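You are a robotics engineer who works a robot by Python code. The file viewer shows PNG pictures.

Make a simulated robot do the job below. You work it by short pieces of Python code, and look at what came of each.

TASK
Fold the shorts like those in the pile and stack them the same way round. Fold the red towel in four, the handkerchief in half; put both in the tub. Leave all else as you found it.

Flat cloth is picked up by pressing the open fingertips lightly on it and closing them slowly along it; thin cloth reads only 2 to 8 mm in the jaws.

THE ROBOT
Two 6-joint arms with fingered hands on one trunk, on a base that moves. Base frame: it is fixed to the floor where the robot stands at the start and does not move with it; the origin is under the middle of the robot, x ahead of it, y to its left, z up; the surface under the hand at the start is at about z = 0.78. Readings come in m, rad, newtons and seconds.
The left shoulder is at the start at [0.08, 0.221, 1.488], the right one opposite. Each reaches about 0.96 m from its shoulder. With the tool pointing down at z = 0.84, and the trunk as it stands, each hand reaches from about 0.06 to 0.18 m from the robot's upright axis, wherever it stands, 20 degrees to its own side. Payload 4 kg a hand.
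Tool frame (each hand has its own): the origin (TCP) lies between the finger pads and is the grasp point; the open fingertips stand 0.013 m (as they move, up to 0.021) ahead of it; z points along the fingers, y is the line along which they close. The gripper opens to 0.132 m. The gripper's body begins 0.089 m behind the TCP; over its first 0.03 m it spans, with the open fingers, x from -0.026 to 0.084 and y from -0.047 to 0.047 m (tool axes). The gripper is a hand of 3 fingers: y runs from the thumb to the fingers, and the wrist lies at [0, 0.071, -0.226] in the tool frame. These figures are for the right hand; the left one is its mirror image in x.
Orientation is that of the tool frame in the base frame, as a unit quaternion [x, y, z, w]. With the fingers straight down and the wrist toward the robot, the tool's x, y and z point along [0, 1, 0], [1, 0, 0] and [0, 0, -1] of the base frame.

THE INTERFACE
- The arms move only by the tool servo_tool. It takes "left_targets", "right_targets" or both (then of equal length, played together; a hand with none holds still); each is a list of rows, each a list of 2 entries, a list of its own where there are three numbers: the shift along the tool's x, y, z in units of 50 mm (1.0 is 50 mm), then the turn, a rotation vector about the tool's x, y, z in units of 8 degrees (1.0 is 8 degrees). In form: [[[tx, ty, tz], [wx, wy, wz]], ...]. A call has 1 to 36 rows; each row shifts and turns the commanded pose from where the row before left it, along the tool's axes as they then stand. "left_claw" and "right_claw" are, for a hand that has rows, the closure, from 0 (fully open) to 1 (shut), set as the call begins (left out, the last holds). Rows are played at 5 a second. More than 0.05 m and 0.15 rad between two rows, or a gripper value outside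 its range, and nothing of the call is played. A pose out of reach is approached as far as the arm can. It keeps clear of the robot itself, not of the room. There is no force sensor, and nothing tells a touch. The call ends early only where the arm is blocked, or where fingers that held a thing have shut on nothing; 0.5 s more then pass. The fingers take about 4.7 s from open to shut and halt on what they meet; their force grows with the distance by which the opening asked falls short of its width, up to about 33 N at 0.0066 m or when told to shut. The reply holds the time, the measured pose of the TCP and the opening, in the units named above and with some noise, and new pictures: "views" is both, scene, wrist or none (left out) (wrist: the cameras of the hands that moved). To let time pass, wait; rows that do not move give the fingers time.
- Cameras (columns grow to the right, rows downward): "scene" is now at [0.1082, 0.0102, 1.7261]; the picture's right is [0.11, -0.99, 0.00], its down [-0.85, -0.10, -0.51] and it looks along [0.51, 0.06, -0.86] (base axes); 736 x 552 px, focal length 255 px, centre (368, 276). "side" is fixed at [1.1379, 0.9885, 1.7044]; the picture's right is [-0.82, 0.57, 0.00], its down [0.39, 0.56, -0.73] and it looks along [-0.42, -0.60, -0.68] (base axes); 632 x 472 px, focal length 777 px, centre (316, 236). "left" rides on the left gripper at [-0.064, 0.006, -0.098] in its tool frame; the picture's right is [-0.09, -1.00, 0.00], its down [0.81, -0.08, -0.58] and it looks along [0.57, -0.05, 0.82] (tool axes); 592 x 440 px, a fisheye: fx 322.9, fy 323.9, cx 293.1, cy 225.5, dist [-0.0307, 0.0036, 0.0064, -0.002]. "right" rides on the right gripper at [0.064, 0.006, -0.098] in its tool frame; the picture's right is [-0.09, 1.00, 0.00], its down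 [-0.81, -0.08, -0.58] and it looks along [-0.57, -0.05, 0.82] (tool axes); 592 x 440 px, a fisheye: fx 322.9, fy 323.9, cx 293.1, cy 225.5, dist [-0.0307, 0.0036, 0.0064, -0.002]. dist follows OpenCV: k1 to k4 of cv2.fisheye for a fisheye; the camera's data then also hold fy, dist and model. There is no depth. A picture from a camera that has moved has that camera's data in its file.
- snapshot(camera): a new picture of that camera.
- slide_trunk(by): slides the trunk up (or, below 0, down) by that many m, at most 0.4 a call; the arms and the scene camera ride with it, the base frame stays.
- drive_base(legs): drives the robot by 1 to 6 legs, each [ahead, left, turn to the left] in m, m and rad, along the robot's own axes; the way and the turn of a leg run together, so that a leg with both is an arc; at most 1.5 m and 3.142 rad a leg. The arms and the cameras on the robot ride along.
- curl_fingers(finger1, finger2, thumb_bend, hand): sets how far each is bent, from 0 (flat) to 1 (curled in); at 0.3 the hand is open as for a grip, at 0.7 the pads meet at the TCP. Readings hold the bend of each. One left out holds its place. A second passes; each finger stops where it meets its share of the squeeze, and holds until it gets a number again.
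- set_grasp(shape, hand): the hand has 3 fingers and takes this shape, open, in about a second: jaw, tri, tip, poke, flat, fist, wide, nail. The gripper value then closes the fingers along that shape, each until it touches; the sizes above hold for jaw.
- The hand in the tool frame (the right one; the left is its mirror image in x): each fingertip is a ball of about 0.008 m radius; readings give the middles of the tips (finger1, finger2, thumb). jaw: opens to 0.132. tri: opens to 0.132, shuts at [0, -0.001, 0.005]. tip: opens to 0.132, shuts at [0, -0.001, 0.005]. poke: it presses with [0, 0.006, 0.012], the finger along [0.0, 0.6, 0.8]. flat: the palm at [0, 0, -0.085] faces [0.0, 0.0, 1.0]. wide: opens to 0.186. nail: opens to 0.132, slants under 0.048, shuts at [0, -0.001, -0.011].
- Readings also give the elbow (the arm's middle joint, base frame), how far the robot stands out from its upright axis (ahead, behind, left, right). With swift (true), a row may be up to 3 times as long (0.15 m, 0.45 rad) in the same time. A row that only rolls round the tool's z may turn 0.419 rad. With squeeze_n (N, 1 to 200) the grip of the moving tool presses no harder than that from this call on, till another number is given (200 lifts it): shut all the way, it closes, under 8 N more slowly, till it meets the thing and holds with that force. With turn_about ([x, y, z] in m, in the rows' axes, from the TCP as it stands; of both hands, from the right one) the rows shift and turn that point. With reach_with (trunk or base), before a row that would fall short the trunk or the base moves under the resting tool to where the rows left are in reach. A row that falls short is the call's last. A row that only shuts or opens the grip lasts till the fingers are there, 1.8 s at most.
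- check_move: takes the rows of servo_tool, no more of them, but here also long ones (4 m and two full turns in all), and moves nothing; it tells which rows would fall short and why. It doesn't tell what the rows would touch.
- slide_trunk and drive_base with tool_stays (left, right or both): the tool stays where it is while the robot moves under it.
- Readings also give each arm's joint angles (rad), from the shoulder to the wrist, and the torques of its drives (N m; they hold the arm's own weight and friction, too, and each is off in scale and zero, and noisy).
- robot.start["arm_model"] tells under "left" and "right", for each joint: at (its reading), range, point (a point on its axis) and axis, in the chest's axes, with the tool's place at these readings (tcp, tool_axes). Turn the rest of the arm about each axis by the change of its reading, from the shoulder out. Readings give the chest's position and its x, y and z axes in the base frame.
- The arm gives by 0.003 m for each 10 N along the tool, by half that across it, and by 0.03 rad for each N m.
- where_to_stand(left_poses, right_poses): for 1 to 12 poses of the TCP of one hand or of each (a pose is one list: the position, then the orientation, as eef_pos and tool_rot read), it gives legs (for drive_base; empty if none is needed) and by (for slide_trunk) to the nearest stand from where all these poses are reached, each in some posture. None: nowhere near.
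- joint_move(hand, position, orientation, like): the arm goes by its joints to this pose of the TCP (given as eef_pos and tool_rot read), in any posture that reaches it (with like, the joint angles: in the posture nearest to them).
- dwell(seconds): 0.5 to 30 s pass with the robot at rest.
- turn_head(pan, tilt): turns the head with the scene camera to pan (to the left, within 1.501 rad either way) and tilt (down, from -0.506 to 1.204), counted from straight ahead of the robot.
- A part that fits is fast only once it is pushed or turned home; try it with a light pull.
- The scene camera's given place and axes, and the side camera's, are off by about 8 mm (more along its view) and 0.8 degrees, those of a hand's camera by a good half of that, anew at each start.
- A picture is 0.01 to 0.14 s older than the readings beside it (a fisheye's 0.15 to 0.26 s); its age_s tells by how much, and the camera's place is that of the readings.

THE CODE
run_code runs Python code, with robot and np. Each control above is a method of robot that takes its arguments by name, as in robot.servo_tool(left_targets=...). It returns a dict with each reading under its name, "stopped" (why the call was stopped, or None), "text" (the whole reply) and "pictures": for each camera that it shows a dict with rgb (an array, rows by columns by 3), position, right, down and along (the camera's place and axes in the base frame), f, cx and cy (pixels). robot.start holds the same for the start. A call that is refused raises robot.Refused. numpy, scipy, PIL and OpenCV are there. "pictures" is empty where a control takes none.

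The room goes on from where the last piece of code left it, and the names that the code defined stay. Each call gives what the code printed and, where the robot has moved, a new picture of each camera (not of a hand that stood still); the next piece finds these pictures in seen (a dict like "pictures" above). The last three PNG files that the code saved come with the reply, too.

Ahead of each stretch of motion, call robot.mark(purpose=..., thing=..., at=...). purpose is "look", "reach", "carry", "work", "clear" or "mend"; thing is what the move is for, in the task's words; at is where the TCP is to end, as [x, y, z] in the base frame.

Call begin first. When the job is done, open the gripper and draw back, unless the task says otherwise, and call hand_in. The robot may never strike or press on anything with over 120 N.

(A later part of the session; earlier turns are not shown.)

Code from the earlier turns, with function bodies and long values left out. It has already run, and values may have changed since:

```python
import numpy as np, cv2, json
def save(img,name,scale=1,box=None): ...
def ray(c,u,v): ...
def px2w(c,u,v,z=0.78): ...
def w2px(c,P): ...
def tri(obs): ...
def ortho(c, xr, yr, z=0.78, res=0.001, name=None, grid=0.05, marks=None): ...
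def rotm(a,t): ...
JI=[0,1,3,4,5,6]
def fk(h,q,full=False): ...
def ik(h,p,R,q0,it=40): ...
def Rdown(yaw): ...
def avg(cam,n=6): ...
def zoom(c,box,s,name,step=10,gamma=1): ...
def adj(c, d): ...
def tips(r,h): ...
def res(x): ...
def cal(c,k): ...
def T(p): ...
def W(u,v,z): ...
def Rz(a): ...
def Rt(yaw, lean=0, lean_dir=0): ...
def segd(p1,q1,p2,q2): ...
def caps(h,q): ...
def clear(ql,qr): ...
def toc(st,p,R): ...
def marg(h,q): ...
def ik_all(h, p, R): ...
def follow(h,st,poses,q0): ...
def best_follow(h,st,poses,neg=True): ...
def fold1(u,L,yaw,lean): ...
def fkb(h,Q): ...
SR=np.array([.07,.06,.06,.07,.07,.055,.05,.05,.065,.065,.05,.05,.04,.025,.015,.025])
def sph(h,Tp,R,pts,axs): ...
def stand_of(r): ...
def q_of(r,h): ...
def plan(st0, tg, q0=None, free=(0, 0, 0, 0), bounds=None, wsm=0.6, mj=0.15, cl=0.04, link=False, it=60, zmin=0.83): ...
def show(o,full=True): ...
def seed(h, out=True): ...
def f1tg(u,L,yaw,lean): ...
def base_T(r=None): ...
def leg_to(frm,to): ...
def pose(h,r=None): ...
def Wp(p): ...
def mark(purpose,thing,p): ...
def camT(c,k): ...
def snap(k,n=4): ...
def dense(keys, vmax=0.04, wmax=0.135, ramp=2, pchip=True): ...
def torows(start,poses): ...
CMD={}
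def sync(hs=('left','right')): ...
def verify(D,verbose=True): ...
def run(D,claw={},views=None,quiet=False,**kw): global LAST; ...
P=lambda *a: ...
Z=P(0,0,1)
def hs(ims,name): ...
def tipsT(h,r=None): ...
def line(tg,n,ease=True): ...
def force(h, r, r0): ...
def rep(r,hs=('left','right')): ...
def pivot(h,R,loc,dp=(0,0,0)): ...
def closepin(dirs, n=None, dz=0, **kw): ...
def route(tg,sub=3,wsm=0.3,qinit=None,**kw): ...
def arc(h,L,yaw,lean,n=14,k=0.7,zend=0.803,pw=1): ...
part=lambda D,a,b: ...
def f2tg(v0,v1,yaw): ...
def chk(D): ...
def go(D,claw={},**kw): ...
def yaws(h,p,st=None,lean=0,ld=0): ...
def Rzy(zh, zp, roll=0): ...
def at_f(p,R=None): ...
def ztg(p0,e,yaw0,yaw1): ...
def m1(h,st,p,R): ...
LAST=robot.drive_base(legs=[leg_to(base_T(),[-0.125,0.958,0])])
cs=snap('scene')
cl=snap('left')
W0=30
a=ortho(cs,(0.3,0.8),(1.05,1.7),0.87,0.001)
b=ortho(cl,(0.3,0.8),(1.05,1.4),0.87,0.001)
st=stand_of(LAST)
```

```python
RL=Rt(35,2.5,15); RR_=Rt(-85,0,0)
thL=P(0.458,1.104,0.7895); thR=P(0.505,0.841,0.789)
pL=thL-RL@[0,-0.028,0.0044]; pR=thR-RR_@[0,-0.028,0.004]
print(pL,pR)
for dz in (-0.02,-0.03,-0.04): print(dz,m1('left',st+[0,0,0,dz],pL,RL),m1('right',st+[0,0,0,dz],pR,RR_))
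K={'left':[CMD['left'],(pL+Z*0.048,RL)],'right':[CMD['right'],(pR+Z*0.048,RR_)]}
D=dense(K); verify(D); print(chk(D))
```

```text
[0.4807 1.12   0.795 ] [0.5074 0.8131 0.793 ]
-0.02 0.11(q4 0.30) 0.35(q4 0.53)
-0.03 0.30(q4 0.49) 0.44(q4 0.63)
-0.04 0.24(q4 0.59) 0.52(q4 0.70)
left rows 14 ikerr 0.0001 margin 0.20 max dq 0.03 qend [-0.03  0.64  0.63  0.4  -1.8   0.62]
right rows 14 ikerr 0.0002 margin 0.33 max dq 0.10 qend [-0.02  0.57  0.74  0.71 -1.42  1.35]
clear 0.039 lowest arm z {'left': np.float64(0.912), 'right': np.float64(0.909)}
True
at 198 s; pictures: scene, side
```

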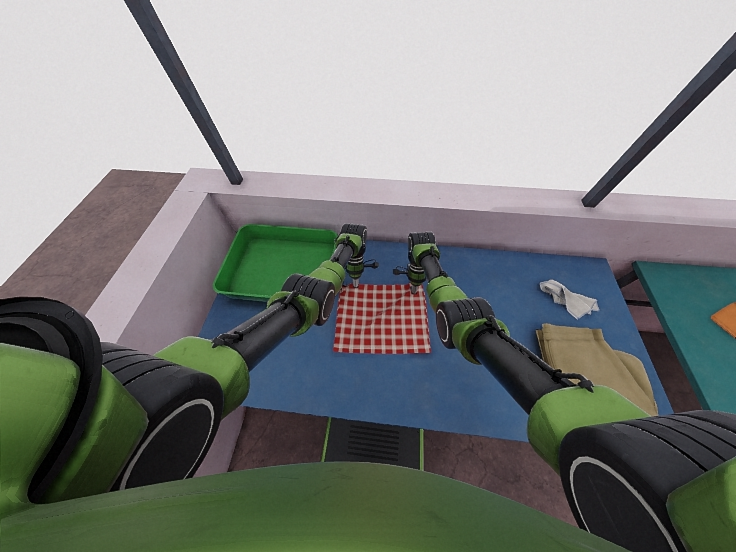

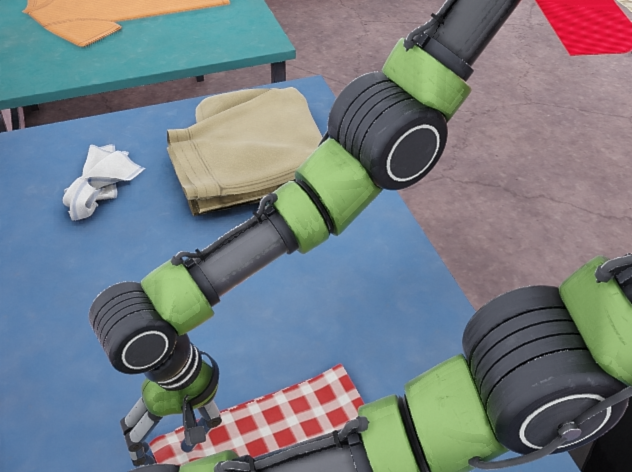

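```python
mark('mend','red towel',pR)
go(D)
LAST=robot.slide_trunk(by=-0.028); rep(LAST); sync()
cs=snap('scene'); cl=snap('left'); cr=snap('right')
mk=lambda h:[t for t in tipsT(h)]
a=ortho(cl,(0.38,0.56),(1.03,1.21),0.783,0.0003,grid=0.02,marks=mk('left'))
b=ortho(cr,(0.38,0.56),(0.74,0.92),0.783,0.0003,grid=0.02,marks=mk('right'))
hs([a,b],'a.png')
```

```text
left rows 14 ikerr 0.0001 margin 0.20 max dq 0.03 qend [-0.03  0.64  0.63  0.4  -1.8   0.62]
right rows 14 ikerr 0.0002 margin 0.33 max dq 0.10 qend [-0.02  0.57  0.74  0.71 -1.42  1.35]
clear 0.039 lowest arm z {'left': np.float64(0.912), 'right': np.float64(0.909)}
t 201.3 stopped None stand [-0.119  0.955 -0.18   0.001]
  left [0.4806 1.1188 0.8432] z [ 0.04  0.01 -1.  ] y [0.82 0.57 0.04] open 0.0363 q [-0.03  0.63  0.65  0.4  -1.8   0.62] tq [ 2.83 25.59  4.75  0.56 -0.2   0.1 ]
  right [0.5068 0.8129 0.841 ] z [ 0.  0. -1.] y [ 0.09 -1.    0.  ] open 0.0373 q [-0.02  0.57  0.75  0.7  -1.42  1.35] tq [ 0.29 17.64  6.86  0.36  0.09 -0.14]
    left off mm [-0.1 -1.2  0.2] deg [ 0.  -0.1 -0.2] tips [ 0.0258  0.0056  0.0261  0.0052 -0.0283  0.0044]
    right off mm [-0.6 -0.2 -0. ] deg [-0.  -0.   0.2] tips [ 0.0267  0.005   0.027   0.0047 -0.0281  0.0035]
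t 202.4 stopped None stand [-0.12   0.955 -0.18  -0.027]
  left [0.4802 1.1188 0.8154] z [ 0.04  0.01 -1.  ] y [0.82 0.57 0.04] open 0.0363 q [-0.03  0.63  0.65  0.39 -1.8   0.62] tq [ 2.42 25.91  4.02  0.54 -0.22  0.05]
  right [0.5066 0.8124 0.8133] z [ 0. -0. -1.] y [ 0.09 -1.    0.  ] open 0.0373 q [-0.02  0.57  0.74  0.7  -1.42  1.34] tq [ 0.94 17.47  7.19  0.36  0.06 -0.25]
at 202 s; pictures: scene, right, left, side, a.png
```

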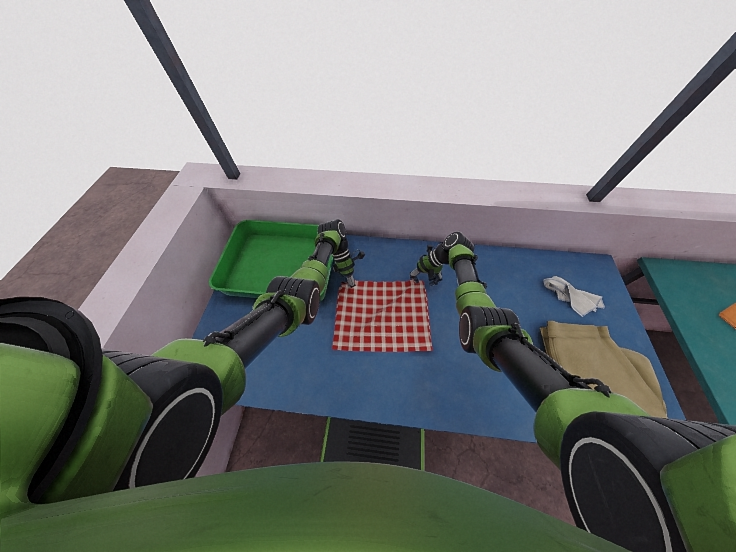

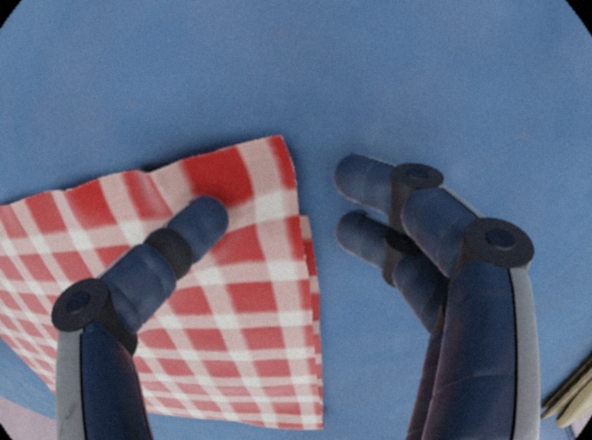

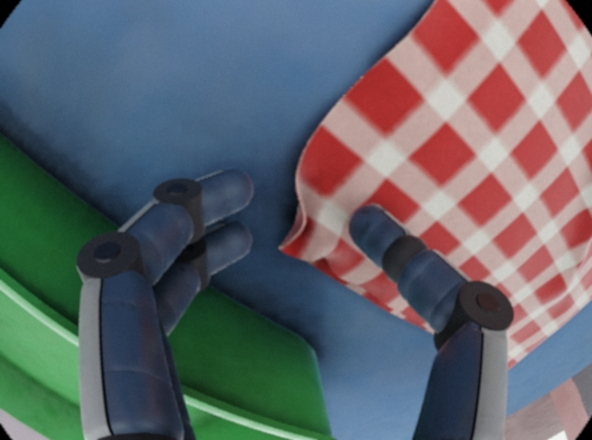

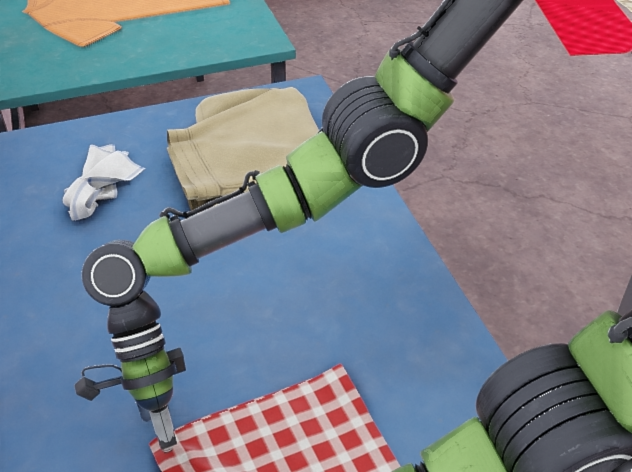

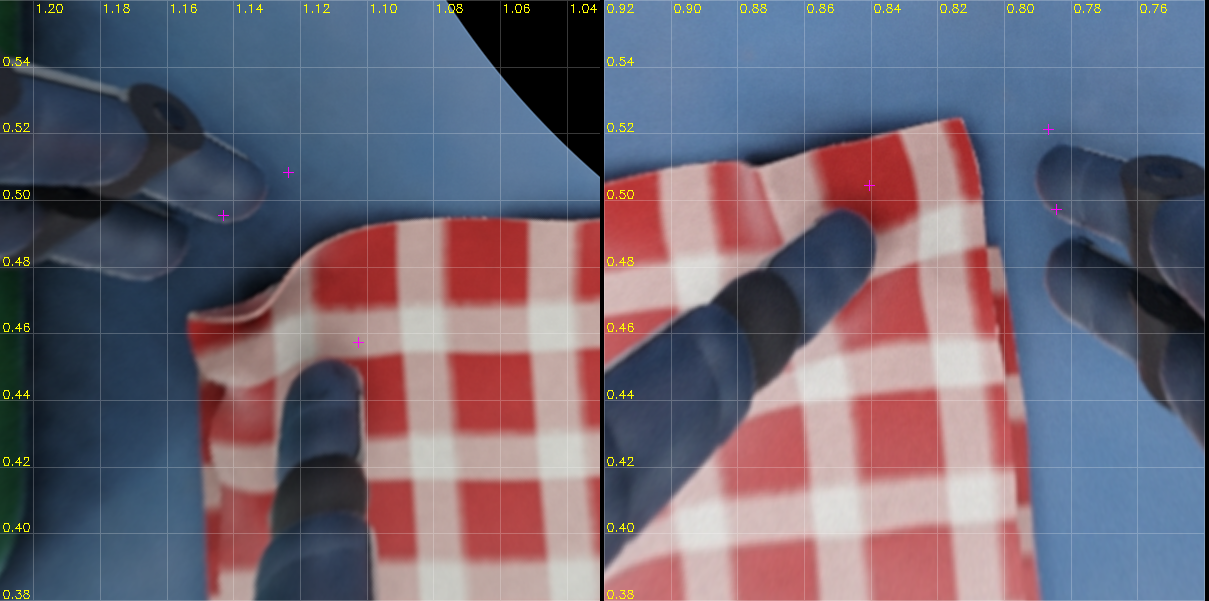

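```python
ref=LAST
D=line({'left':(pL+P(0.001,0.001,-0.001),RL),'right':(pR+P(0.001,0,-0.0005),RR_)},4)
go(D)
for h in D: print(h,force(h,LAST,ref).round(1),tipsT(h).round(4))
cl=snap('left'); cr=snap('right')
hs([cl['rgb'].astype(np.uint8),cr['rgb'].astype(np.uint8)],'b.png')
```

```text
left rows 4 ikerr 0.0001 margin 0.17 max dq 0.09 qend [-0.02  0.75  0.35  0.38 -1.65  0.55]
right rows 4 ikerr 0.0001 margin 0.37 max dq 0.07 qend [-0.02  0.64  0.55  0.72 -1.33  1.27]
clear 0.175 lowest arm z {'left': np.float64(0.873), 'right': np.float64(0.871)}
t 203.9 stopped None stand [-0.121  0.954 -0.185 -0.027]
  left [0.4828 1.1209 0.7963] z [ 0.04  0.01 -1.  ] y [0.81 0.58 0.03] open 0.0373 q [-0.02  0.77  0.32  0.39 -1.63  0.55] tq [ 3.7  21.71  2.   -0.36  0.14  0.16]
  right [0.5093 0.8135 0.7953] z [ 0.    0.01 -1.  ] y [ 0.09 -1.   -0.01] open 0.0376 q [-0.02  0.64  0.56  0.73 -1.33  1.26] tq [ 0.64 14.49  5.41 -0.29  0.38 -0.15]
    left off mm [ 1.1 -0.1  2.3] deg [-0.2  0.3  0.4] tips [ 0.0258  0.0056  0.0261  0.0052 -0.0276  0.0036]
    right off mm [0.9 0.4 2.8] deg [ 0.5 -0.  -0.1] tips [ 0.0267  0.005   0.027   0.0047 -0.0269  0.0039]
left [ 0.2 -2.6  7.7] [[0.511  1.1261 0.7918]
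 [0.4977 1.1453 0.7918]
 [0.4601 1.1055 0.7917]]
right [-0.5  0.9  6.4] [[0.5238 0.788  0.7901]
 [0.4997 0.7856 0.7904]
 [0.507  0.8403 0.7916]]
at 204 s; pictures: scene, right, left, side, b.png
```

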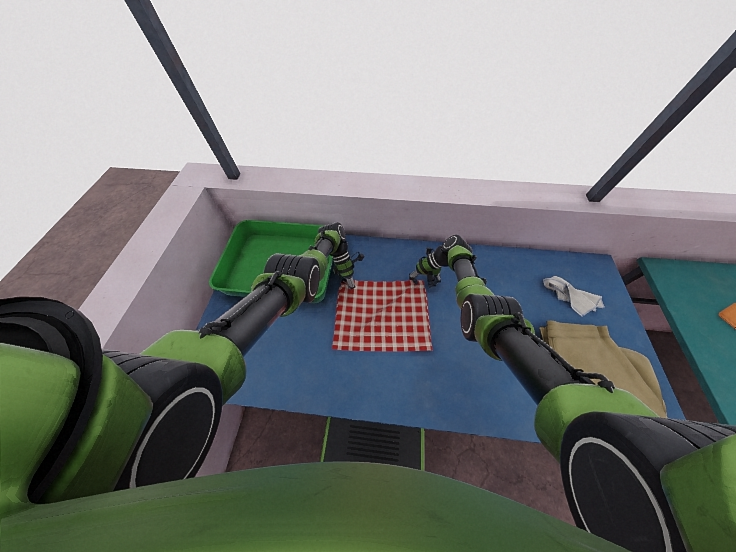

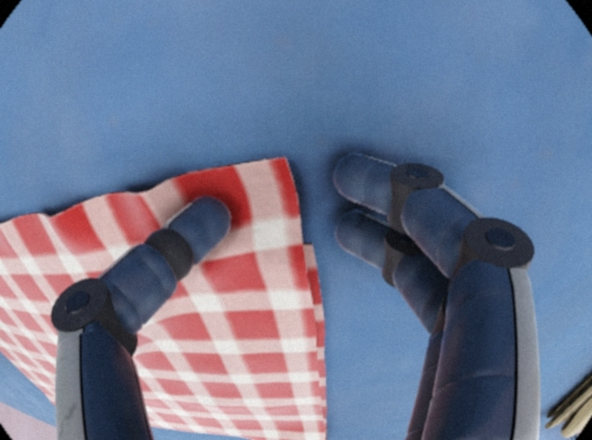

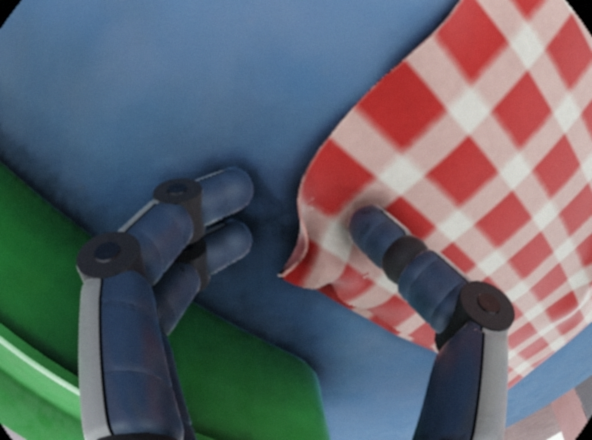

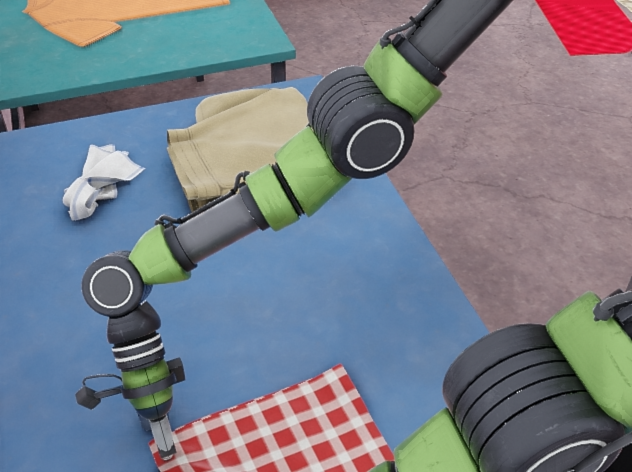

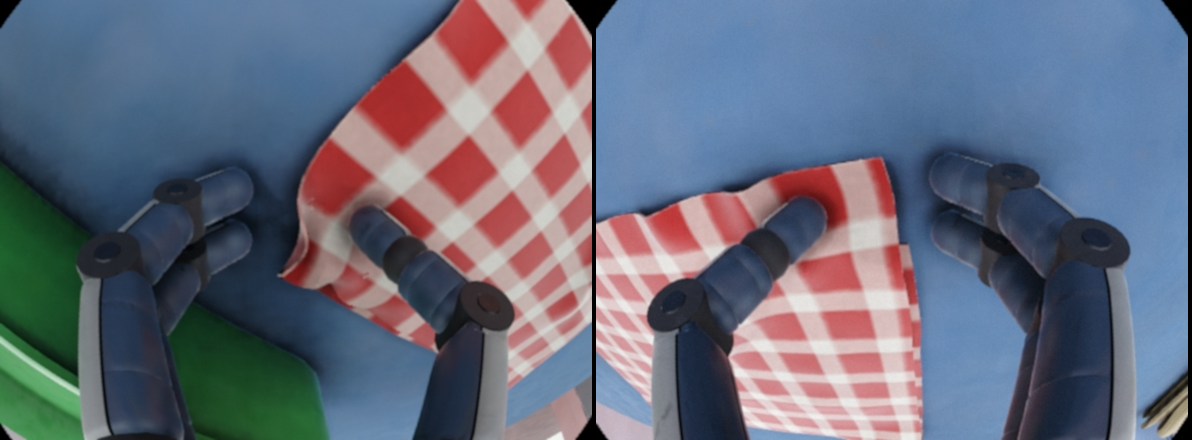

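```python
closepin({'left':-1,'right':-1})
for h in ('left','right'): print(h,force(h,LAST,ref).round(1),tipsT(h).round(4))
cl=snap('left'); cr=snap('right')
zoom(cl,(200,130,420,320),3,'a.png'); zoom(cr,(170,120,390,310),3,'b.png')
```

```text
t 206.1 stopped None stand [-0.121  0.954 -0.185 -0.027]
  left [0.4696 1.1121 0.7953] z [ 0.04  0.01 -1.  ] y [0.81 0.58 0.04] open 0.0 q [-0.04  0.64  0.57  0.4  -1.73  0.61] tq [ 2.97 21.28  3.73  0.27 -0.04  0.1 ]
  right [0.5093 0.8287 0.7959] z [ 0.    0.01 -1.  ] y [ 0.09 -1.   -0.01] open 0.0 q [-0.04  0.64  0.57  0.73 -1.32  1.29] tq [ 0.25 13.49  4.91 -0.04  0.4  -0.28]
    left off mm [0.7 0.1 1.9] deg [-0.   0.   0.4] tips [ 0.0022  0.0048  0.0028  0.0065 -0.0071  0.0021]
    right off mm [ 2.2 -0.1  3.4] deg [ 0.4 -0.  -0.1] tips [ 0.0036  0.0042  0.003   0.0057 -0.0094  0.0037]
left [ 0.1 -0.5  4.7] [[0.4785 1.1037 0.7908]
 [0.4651 1.1237 0.7887]
 [0.4643 1.1075 0.7929]]
right [-0.9 -0.8  8.6] [[0.5218 0.8262 0.7917]
 [0.4974 0.8247 0.7902]
 [0.5086 0.8381 0.7923]]
at 207 s; pictures: scene, right, left, side, a.png, b.png
```

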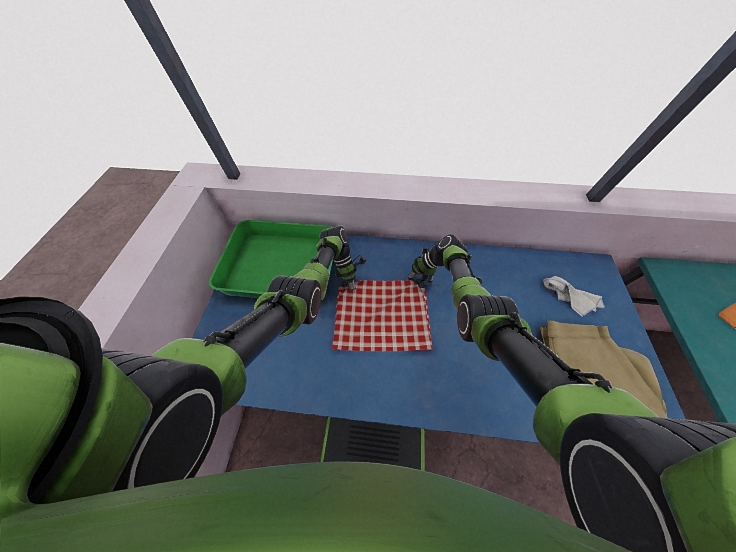

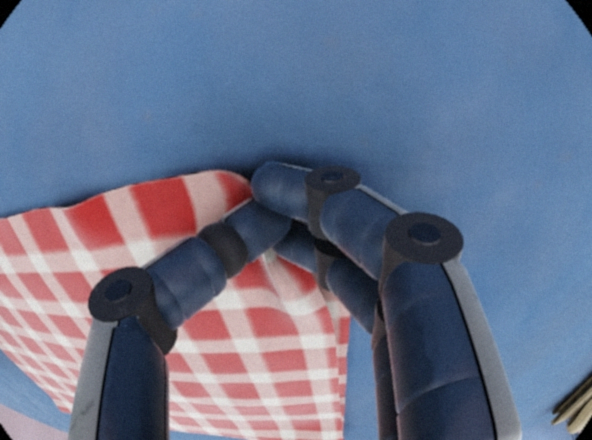

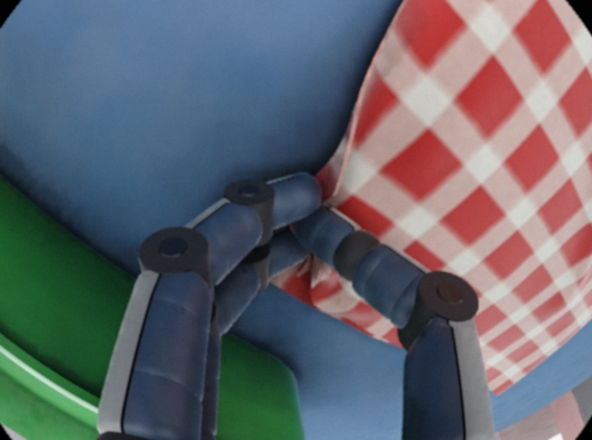

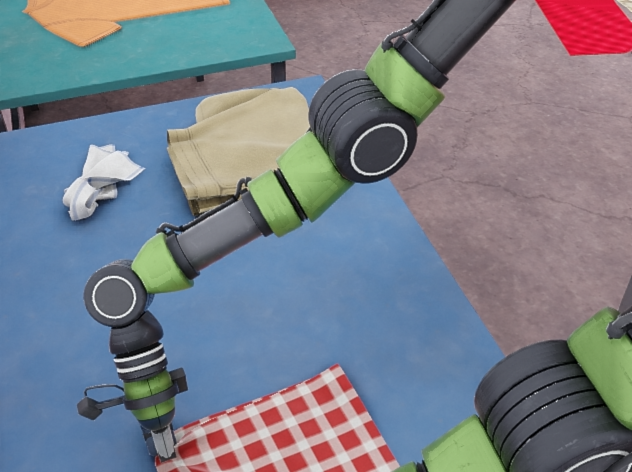

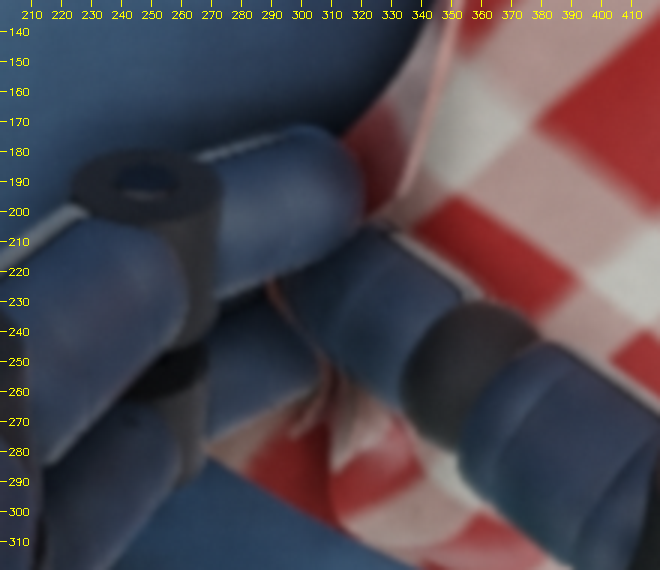

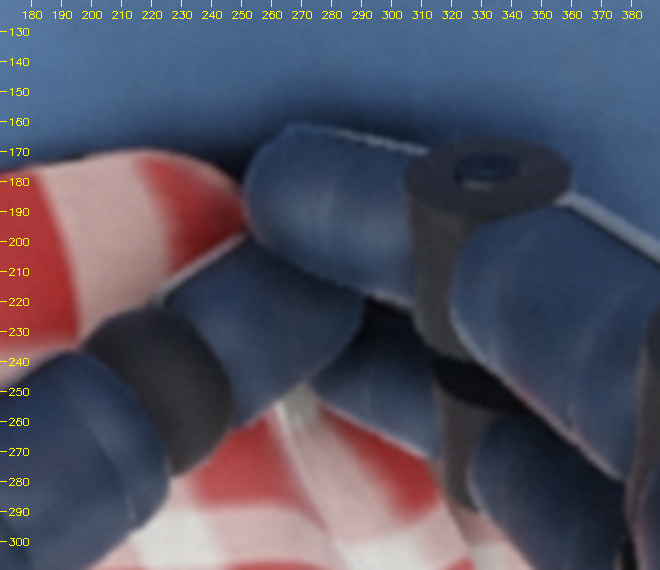

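```python
e=np.array([np.cos(np.radians(4.7)),np.sin(np.radians(4.7)),0])
G={h:CMD[h][0].copy() for h in ('left','right')}
ell={'left':0.258,'right':0.274}
F={h:P(G[h][0],G[h][1],0.785)-e*ell[h] for h in G}
print(F)
pt=lambda h,x,hh:F[h]+e*x+Z*hh
tg={h:[(pt(h,ell[h]-0.035,0.05),CMD[h][1],8),(pt(h,ell[h]-0.11,0.13),R1,1.5),(pt(h,0.05,ell[h]-0.02),R2,1),(pt(h,0.0,ell[h]+0.005),R2,1),(pt(h,-0.045,ell[h]-0.035),R2,1)] for h,R1,R2 in (('left',Rt(45,12,-40),Rt(65,30,-70)),('right',Rt(-85,8,90),Rt(-85,30,90)))}
K=route(tg,sub=2,mj=0.12)
D=dense(K,vmax=0.035); Q=verify(D); print(chk(D))
for h in K: print(h,[ (k[0].round(3),k[1][:,2].round(2),k[1][:,1].round(2)) for k in K[h][2::2]])
```

```text
{'left': array([0.2118, 1.0909, 0.785 ]), 'right': array([0.234 , 0.8064, 0.785 ])}
left plan err 0.001 rot dev [10. 14. 42.] end dev [ -1.  14. -42.]
right plan err 0.0001 rot dev [ 2.  9. 23.] end dev [-2.  1. 23.]
left rows 18 ikerr 0.0001 margin 0.07 max dq 0.35 qend [ 0.35 -0.42  2.34  1.2  -1.9   2.  ]
right rows 18 ikerr 0.0001 margin 0.08 max dq 0.24 qend [ 0.43 -0.37  2.34  1.26 -1.9   2.02]
clear 0.153 lowest arm z {'left': np.float64(0.878), 'right': np.float64(0.878)}
check: left hand would fall short: row 17, 18 (row 17: the arm would meet the robot's body; short by 0.014 m and 0.07 rad; the last pose is in reach with the trunk moved by -0.05 m; with reach_with the robot looks for a place from which the rows are in reach)
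left fingertips at the last pose, as now bent (base frame): [[0.74, 0.76, 1.002], [0.716, 0.762, 1.005], [0.729, 0.755, 1.009]]
right fingertips at the last pose, as now bent (base frame): [[0.681, 0.48, 1.02], [0.66, 0.492, 1.019], [0.673, 0.489, 1.023]]
False
left [(array([0.434, 1.109, 0.835]), array([ 0.13,  0.03, -0.99]), array([0.77, 0.62, 0.12])), (array([0.359, 1.103, 0.915]), array([ 0.35, -0.09, -0.93]), array([0.58, 0.8 , 0.14])), (array([0.262, 1.095, 1.023]), array([ 0.36, -0.37, -0.85]), array([ 0.26,  0.92, -0.29])), (array([0.212, 1.091, 1.048]), array([ 0.16, -0.54, -0.83]), array([-0.09,  0.83, -0.56])), (array([0.167, 1.087, 1.008]), array([-0.06, -0.43, -0.9 ]), array([-0.26,  0.88, -0.4 ]))]
right [(array([0.472, 0.826, 0.835]), array([ 0.,  0., -1.]), array([ 0.09, -1.  , -0.  ])), (array([0.397, 0.82 , 0.915]), array([ 0.  ,  0.15, -0.99]), array([ 0.09, -0.99, -0.14])), (array([0.284, 0.81 , 1.039]), array([ 0.12,  0.49, -0.87]), array([-0.02, -0.87, -0.49])), (array([0.234, 0.806, 1.064]), array([ 0.16,  0.52, -0.84]), array([-0.1 , -0.84, -0.54])), (array([0.189, 0.803, 1.024]), array([ 0.01,  0.47, -0.88]), array([-0.31, -0.84, -0.45]))]
at 207 s; pictures: scene, side
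```

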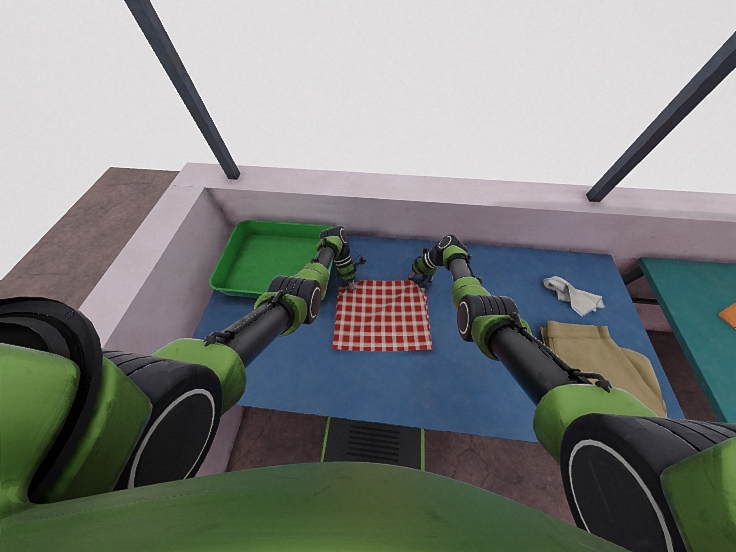

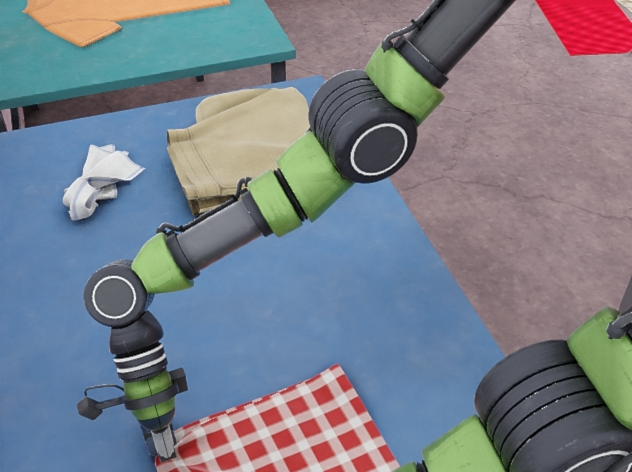

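```python
mark('mend','red towel',pt('right',0.0,ell['right']))
D=dense({'left':[CMD['left'],(pt('left',ell['left']-0.04,0.05),Rt(40,7,10))],'right':[CMD['right'],(pt('right',ell['right']-0.04,0.05),CMD['right'][1])]},vmax=0.025)
go(D)
cs=snap('scene'); ortho(cs,(0.1,0.6),(0.7,1.25),0.783,0.0008,'c.png')
```

```text
left rows 5 ikerr 0.0002 margin 0.08 max dq 0.20 qend [-0.05  0.33  1.2   0.46 -1.92  0.8 ]
right rows 5 ikerr 0.0001 margin 0.47 max dq 0.17 qend [-0.04  0.4   1.08  0.7  -1.54  1.48]
clear 0.153 lowest arm z {'left': np.float64(0.875), 'right': np.float64(0.874)}
t 208.8 stopped None stand [-0.12   0.955 -0.18  -0.027]
  left [0.43   1.1088 0.835 ] z [ 0.11  0.03 -0.99] y [0.76 0.64 0.1 ] open 0.0 q [-0.05  0.33  1.2   0.46 -1.92  0.81] tq [ 2.41 19.92  4.88  0.47 -0.1   0.  ]
  right [0.4671 0.8256 0.8347] z [ 0.  0. -1.] y [ 0.09 -1.   -0.  ] open 0.0 q [-0.04  0.39  1.1   0.7  -1.53  1.48] tq [ 0.81 15.29  7.56  0.38  0.13 -0.18]
    left off mm [ 0.9  0.1 -0. ] deg [0.3 0.3 0. ] tips [ 0.0012  0.0046  0.0017  0.0057 -0.0054  0.0033]
    right off mm [-0.1  0.  -0.3] deg [ 0.1 -0.1 -0.1] tips [-0.0018  0.0013  0.0024  0.0048 -0.0055  0.0007]
at 209 s; pictures: scene, right, left, side, c.png
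```

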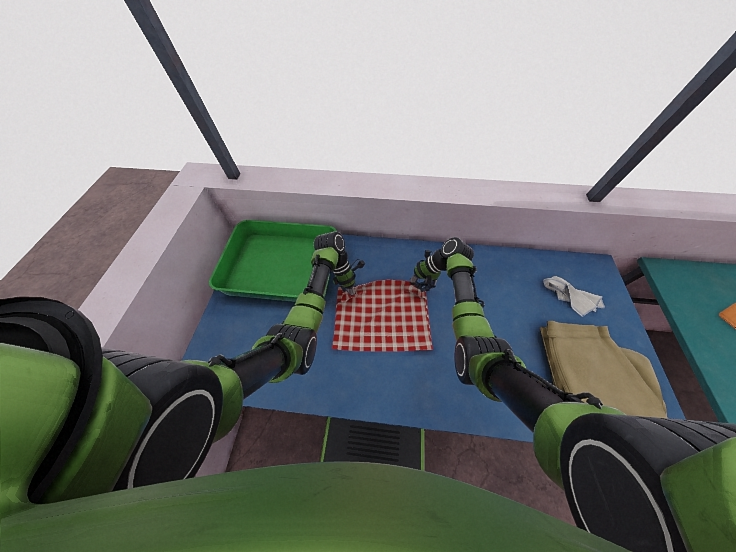

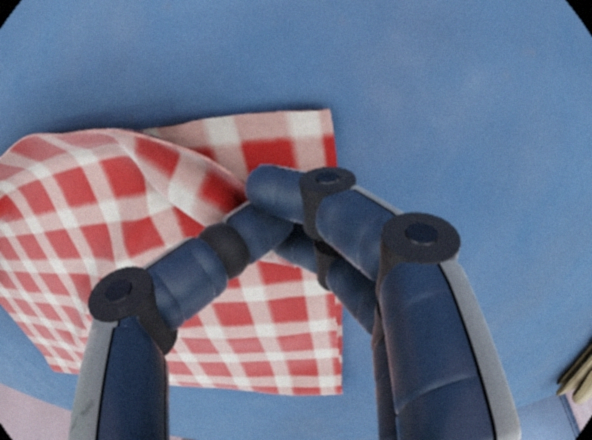

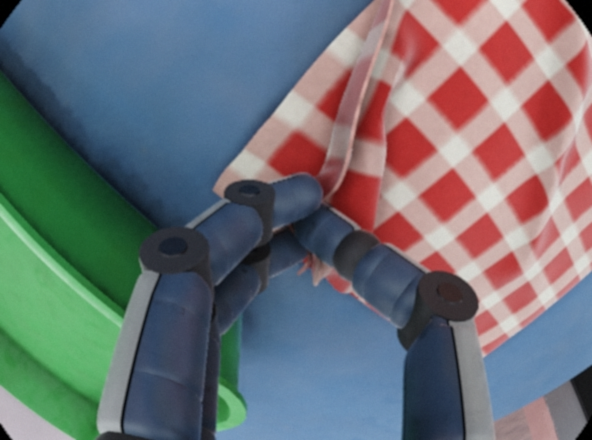

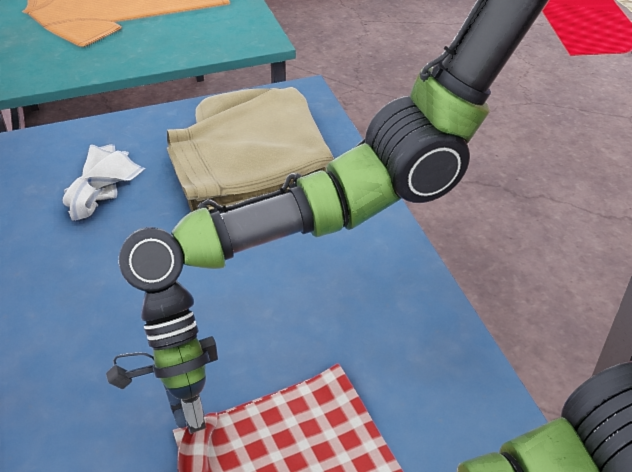

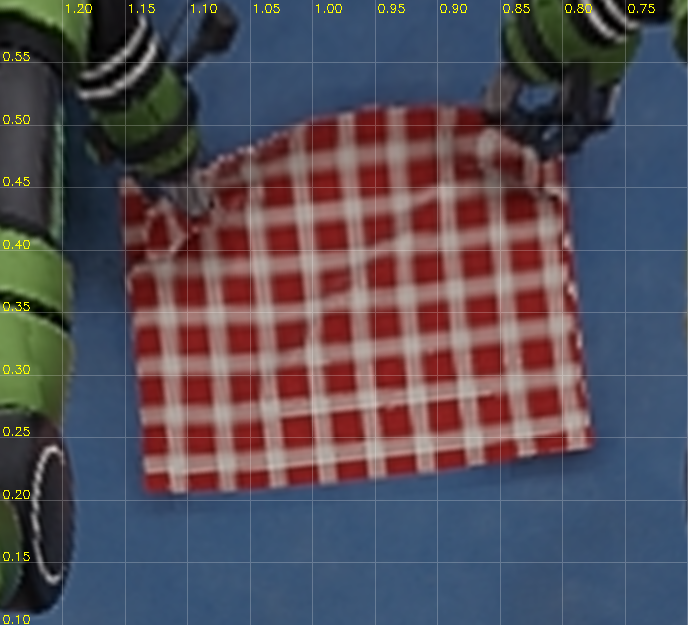

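```python
n_=np.array([-e[1],e[0],0])
F['left']=F['left']+n_*0.004; F['right']=F['right']-n_*0.002
tg={h:[(pt(h,ell[h]-0.115,0.135),R1,1.5),(pt(h,0.055,ell[h]-0.025),R2,1),(pt(h,0.008,ell[h]+0.003),R2,1),(pt(h,-0.022,ell[h]-0.026),R2,1)] for h,R1,R2 in (('left',Rt(52,20,-15),Rt(85,35,-65)),('right',Rt(-85,8,90),Rt(-85,30,90)))}
K=route(tg,sub=2,mj=0.12)
D=dense(K,vmax=0.035); Q=verify(D); print(chk(D))
```

```text
left plan err 0.001 rot dev [ 5. 13. 21.] end dev [ -5.  13. -21.]
right plan err 0.0001 rot dev [ 1. 10. 15.] end dev [-1.  6. 15.]
left rows 15 ikerr 0.0001 margin 0.09 max dq 0.22 qend [ 0.38 -0.39  2.33  1.25 -1.89  1.94]
right rows 15 ikerr 0.0002 margin 0.08 max dq 0.16 qend [ 0.42 -0.34  2.33  1.3  -1.9   1.9 ]
clear 0.158 lowest arm z {'left': np.float64(0.919), 'right': np.float64(0.919)}
True
at 209 s; pictures: scene, side
```

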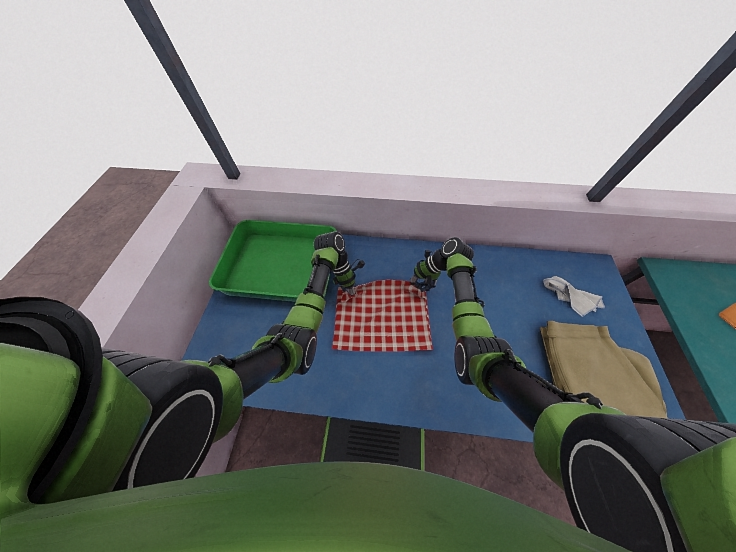

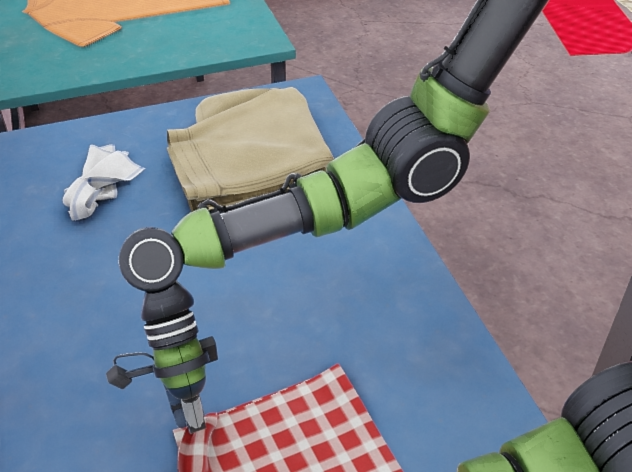

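```python
K1={h:K[h][:7] for h in K}; D=dense(K1,vmax=0.032); go(D)
cs=snap('scene'); cd=snap('side'); cl=snap('left'); cr=snap('right')
ortho(cs,(0.1,0.6),(0.7,1.25),0.783,0.0008,'c.png'); zoom(cd,(150,180,450,472),3,'b.png')
```

```text
left rows 14 ikerr 0.0001 margin 0.09 max dq 0.21 qend [ 0.43 -0.34  2.33  1.39 -1.89  1.82]
right rows 14 ikerr 0.0001 margin 0.08 max dq 0.15 qend [ 0.39 -0.25  2.33  1.36 -1.89  1.9 ]
clear 0.158 lowest arm z {'left': np.float64(0.918), 'right': np.float64(0.919)}
t 212.7 stopped None stand [-0.123  0.955 -0.18  -0.027]
  left [0.222  1.0946 1.0466] z [ 0.17 -0.53 -0.83] y [-0.1   0.83 -0.55] open 0.0 q [ 0.42 -0.34  2.32  1.38 -1.88  1.82] tq [2.37 0.76 5.18 1.24 0.28 0.  ]
  right [0.2426 0.805  1.0611] z [ 0.18  0.49 -0.85] y [-0.08 -0.86 -0.51] open 0.0 q [ 0.39 -0.26  2.32  1.36 -1.89  1.88] tq [ 0.19  3.63  7.58  0.63  0.58 -0.22]
    left off mm [ 2.6 -0.9  0.6] deg [-0.1  0.1  0.2] tips [ 0.0012  0.0046  0.0002  0.0053 -0.0062  0.0015]
    right off mm [ 0.5 -0.1 -0.9] deg [ 0.1 -0.  -0.1] tips [-0.0034  0.0025  0.0009  0.0051 -0.0021  0.0002]
at 214 s; pictures: scene, right, left, side, c.png, b.png
```

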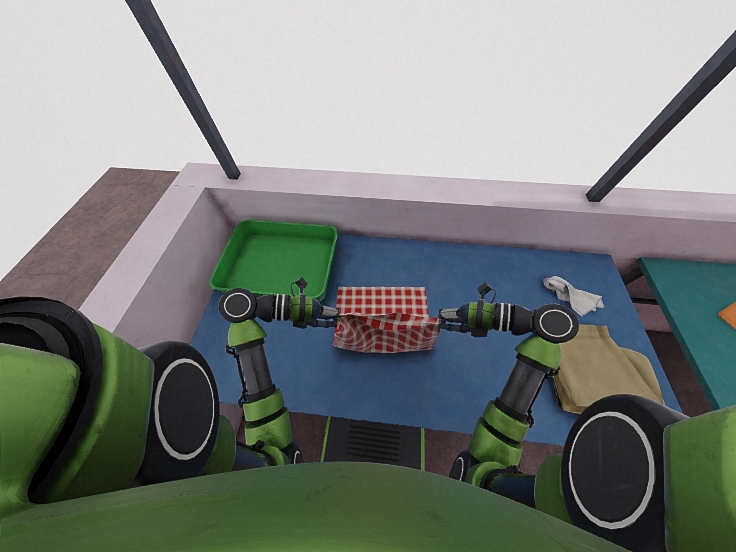

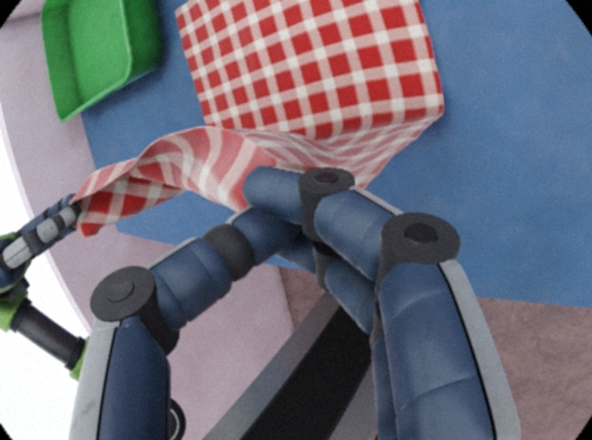

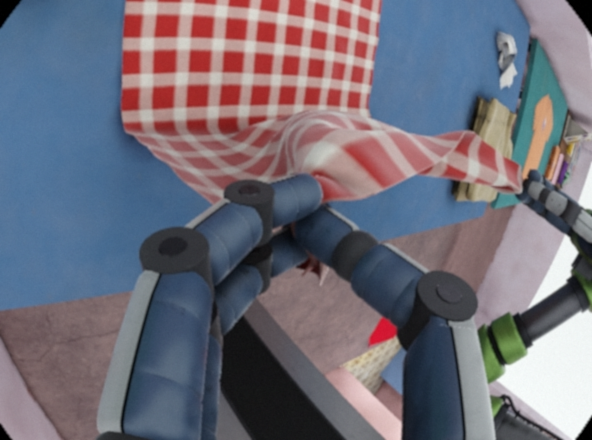

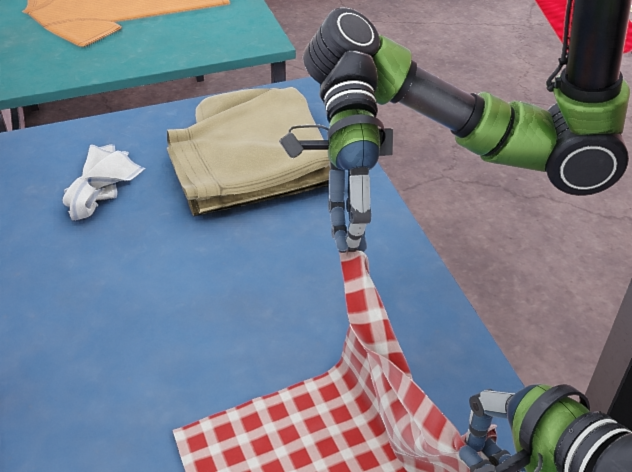

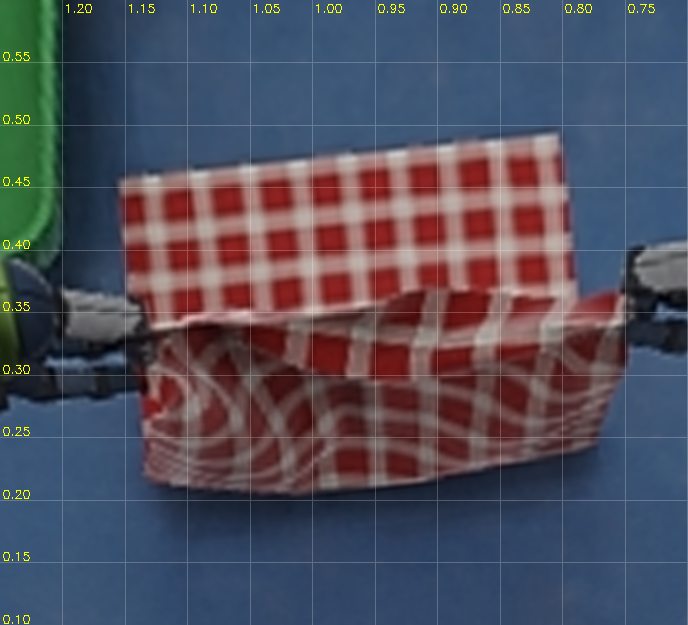

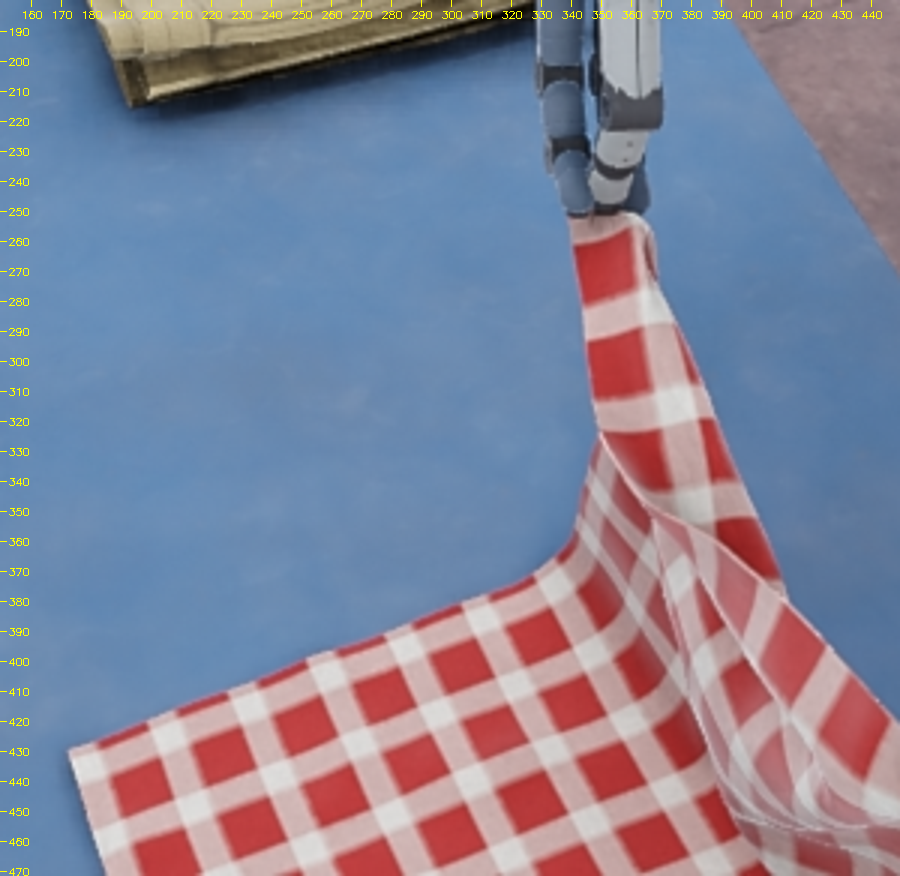

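```python
pts=np.array([px2w(cd,u,v,0.782) for u,v in [(172.5,429.5),(178,435),(206,421.5),(232.5,410.5),(259,400.5),(285,391),(309,381.5)]]); print(pts.round(4), np.linalg.norm(np.diff(pts,axis=0),axis=1).round(4))
print(px2w(cr,177,9,0.782),px2w(cr,443,112,0.782))
e=np.array([np.cos(np.radians(5.6)),np.sin(np.radians(5.6)),0]); n_=np.array([-e[1],e[0],0])
cR=P(0.490,0.803,0.785)
E={'right':cR+n_*0.011,'left':cR+n_*0.311}
F={h:E[h]-e*0.268 for h in E}; ell={'right':0.254,'left':0.244}
print(E,F,{h:((CMD[h][0]-F[h])@e,(CMD[h][0]-F[h])@n_) for h in F})
gl=lambda h,x:pt(h,x,(ell[h]-x)/0.95)
tg={h:[(pt(h,0.003,ell[h]-0.002),CMD[h][1],1),(gl(h,0.065),R1,1)] for h,R1 in (('left',Rt(70,25,-45)),('right',Rt(-85,22,80)))}
K=route(tg,sub=2,mj=0.12)
D=dense(K,vmax=0.02); Q=verify(D); print(chk(D))
```

```text
[[0.4907 0.802  0.782 ]
 [0.4853 0.8129 0.782 ]
 [0.4446 0.8042 0.782 ]
 [0.4057 0.7986 0.782 ]
 [0.3663 0.7944 0.782 ]
 [0.3268 0.7908 0.782 ]
 [0.2893 0.7861 0.782 ]] [0.0122 0.0416 0.0393 0.0397 0.0396 0.0378]
[0.4621 1.1501 0.782 ] [0.239  0.7785 0.782 ]
{'right': array([0.4889, 0.8139, 0.785 ]), 'left': array([0.4597, 1.1125, 0.785 ])} {'right': array([0.2222, 0.7878, 0.785 ]), 'left': array([0.1929, 1.0864, 0.785 ])} {'right': (np.float64(0.021505433949593516), np.float64(0.015236376876884901)), 'left': (np.float64(0.027270902617275956), np.float64(0.00653959148665137))}
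left plan err 0.0001 rot dev [1. 8. 7.] end dev [-0. -0. -2.]
right plan err 0.0 rot dev [1. 4. 4.] end dev [-1.  4.  4.]
left rows 10 ikerr 0.0001 margin 0.11 max dq 0.11 qend [ 0.19 -0.31  2.2   1.02 -1.89  1.28]
right rows 10 ikerr 0.0000 margin 0.10 max dq 0.05 qend [ 0.27 -0.15  2.08  1.14 -1.89  1.65]
clear 0.185 lowest arm z {'left': np.float64(1.022), 'right': np.float64(1.014)}
True
at 214 s; pictures: scene, side
```

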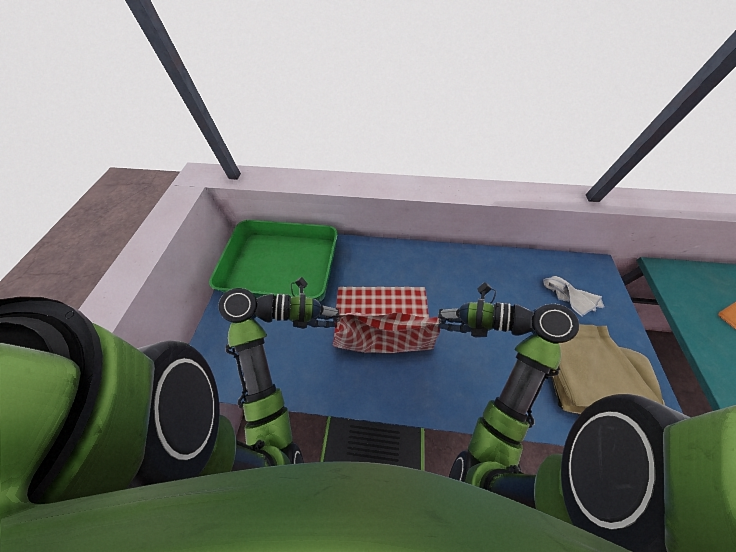

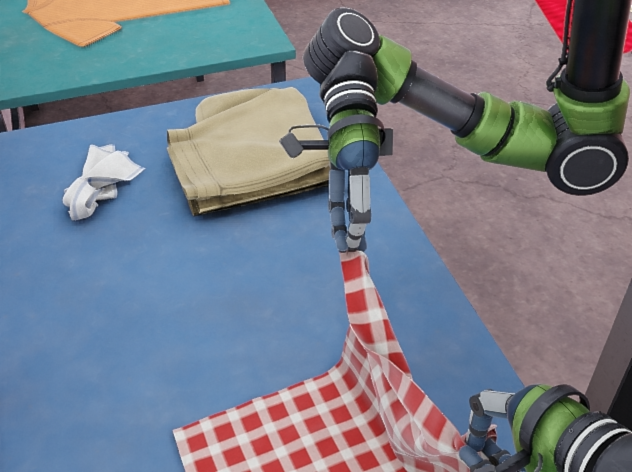

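```python
F={h:E[h]-e*0.272 for h in E}; ell={'right':0.251,'left':0.247}
tg={h:[(pt(h,0.004,ell[h]-0.002),CMD[h][1],1),(gl(h,0.06),R1,1)] for h,R1 in (('left',Rt(70,25,-45)),('right',Rt(-85,22,80)))}
K=route(tg,sub=2,mj=0.12)
D=dense(K,vmax=0.018); go(D)
cs=snap('scene'); cd=snap('side'); cl=snap('left'); cr=snap('right')
ortho(cs,(0.1,0.6),(0.7,1.25),0.785,0.0008,'c.png',marks=list(F.values())+list(E.values())); zoom(cd,(150,230,450,472),3,'b.png')
```

```text
left plan err 0.0001 rot dev [1. 9. 8.] end dev [-1. -0. -3.]
right plan err 0.0 rot dev [1. 4. 5.] end dev [-1.  4.  4.]
left rows 10 ikerr 0.0001 margin 0.11 max dq 0.12 qend [ 0.2  -0.33  2.25  1.02 -1.89  1.3 ]
right rows 10 ikerr 0.0000 margin 0.10 max dq 0.05 qend [ 0.28 -0.18  2.11  1.14 -1.89  1.65]
clear 0.184 lowest arm z {'left': np.float64(1.024), 'right': np.float64(1.015)}
t 216.1 stopped None stand [-0.123  0.955 -0.18  -0.027]
  left [0.2505 1.0909 0.9821] z [ 0.31 -0.29 -0.91] y [ 0.31  0.93 -0.19] open 0.0 q [ 0.19 -0.33  2.24  1.02 -1.88  1.31] tq [1.62 2.8  6.16 0.95 0.14 0.02]
  right [0.2788 0.7935 0.9845] z [ 0.14  0.36 -0.92] y [ 0.02 -0.93 -0.36] open 0.0 q [ 0.29 -0.18  2.11  1.14 -1.88  1.65] tq [ 0.67  4.67  8.19  0.61  0.37 -0.21]
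    left off mm [ 1.9 -0.9  0.3] deg [0.1 0.2 0.2] tips [ 0.0012  0.0046  0.0002  0.0053 -0.0062  0.0015]
    right off mm [ 0.8  0.2 -1.6] deg [ 0.3  0.  -0.4] tips [-0.0034  0.0025  0.0009  0.0051 -0.0021  0.0002]
at 217 s; pictures: scene, right, left, side, c.png, b.png
```

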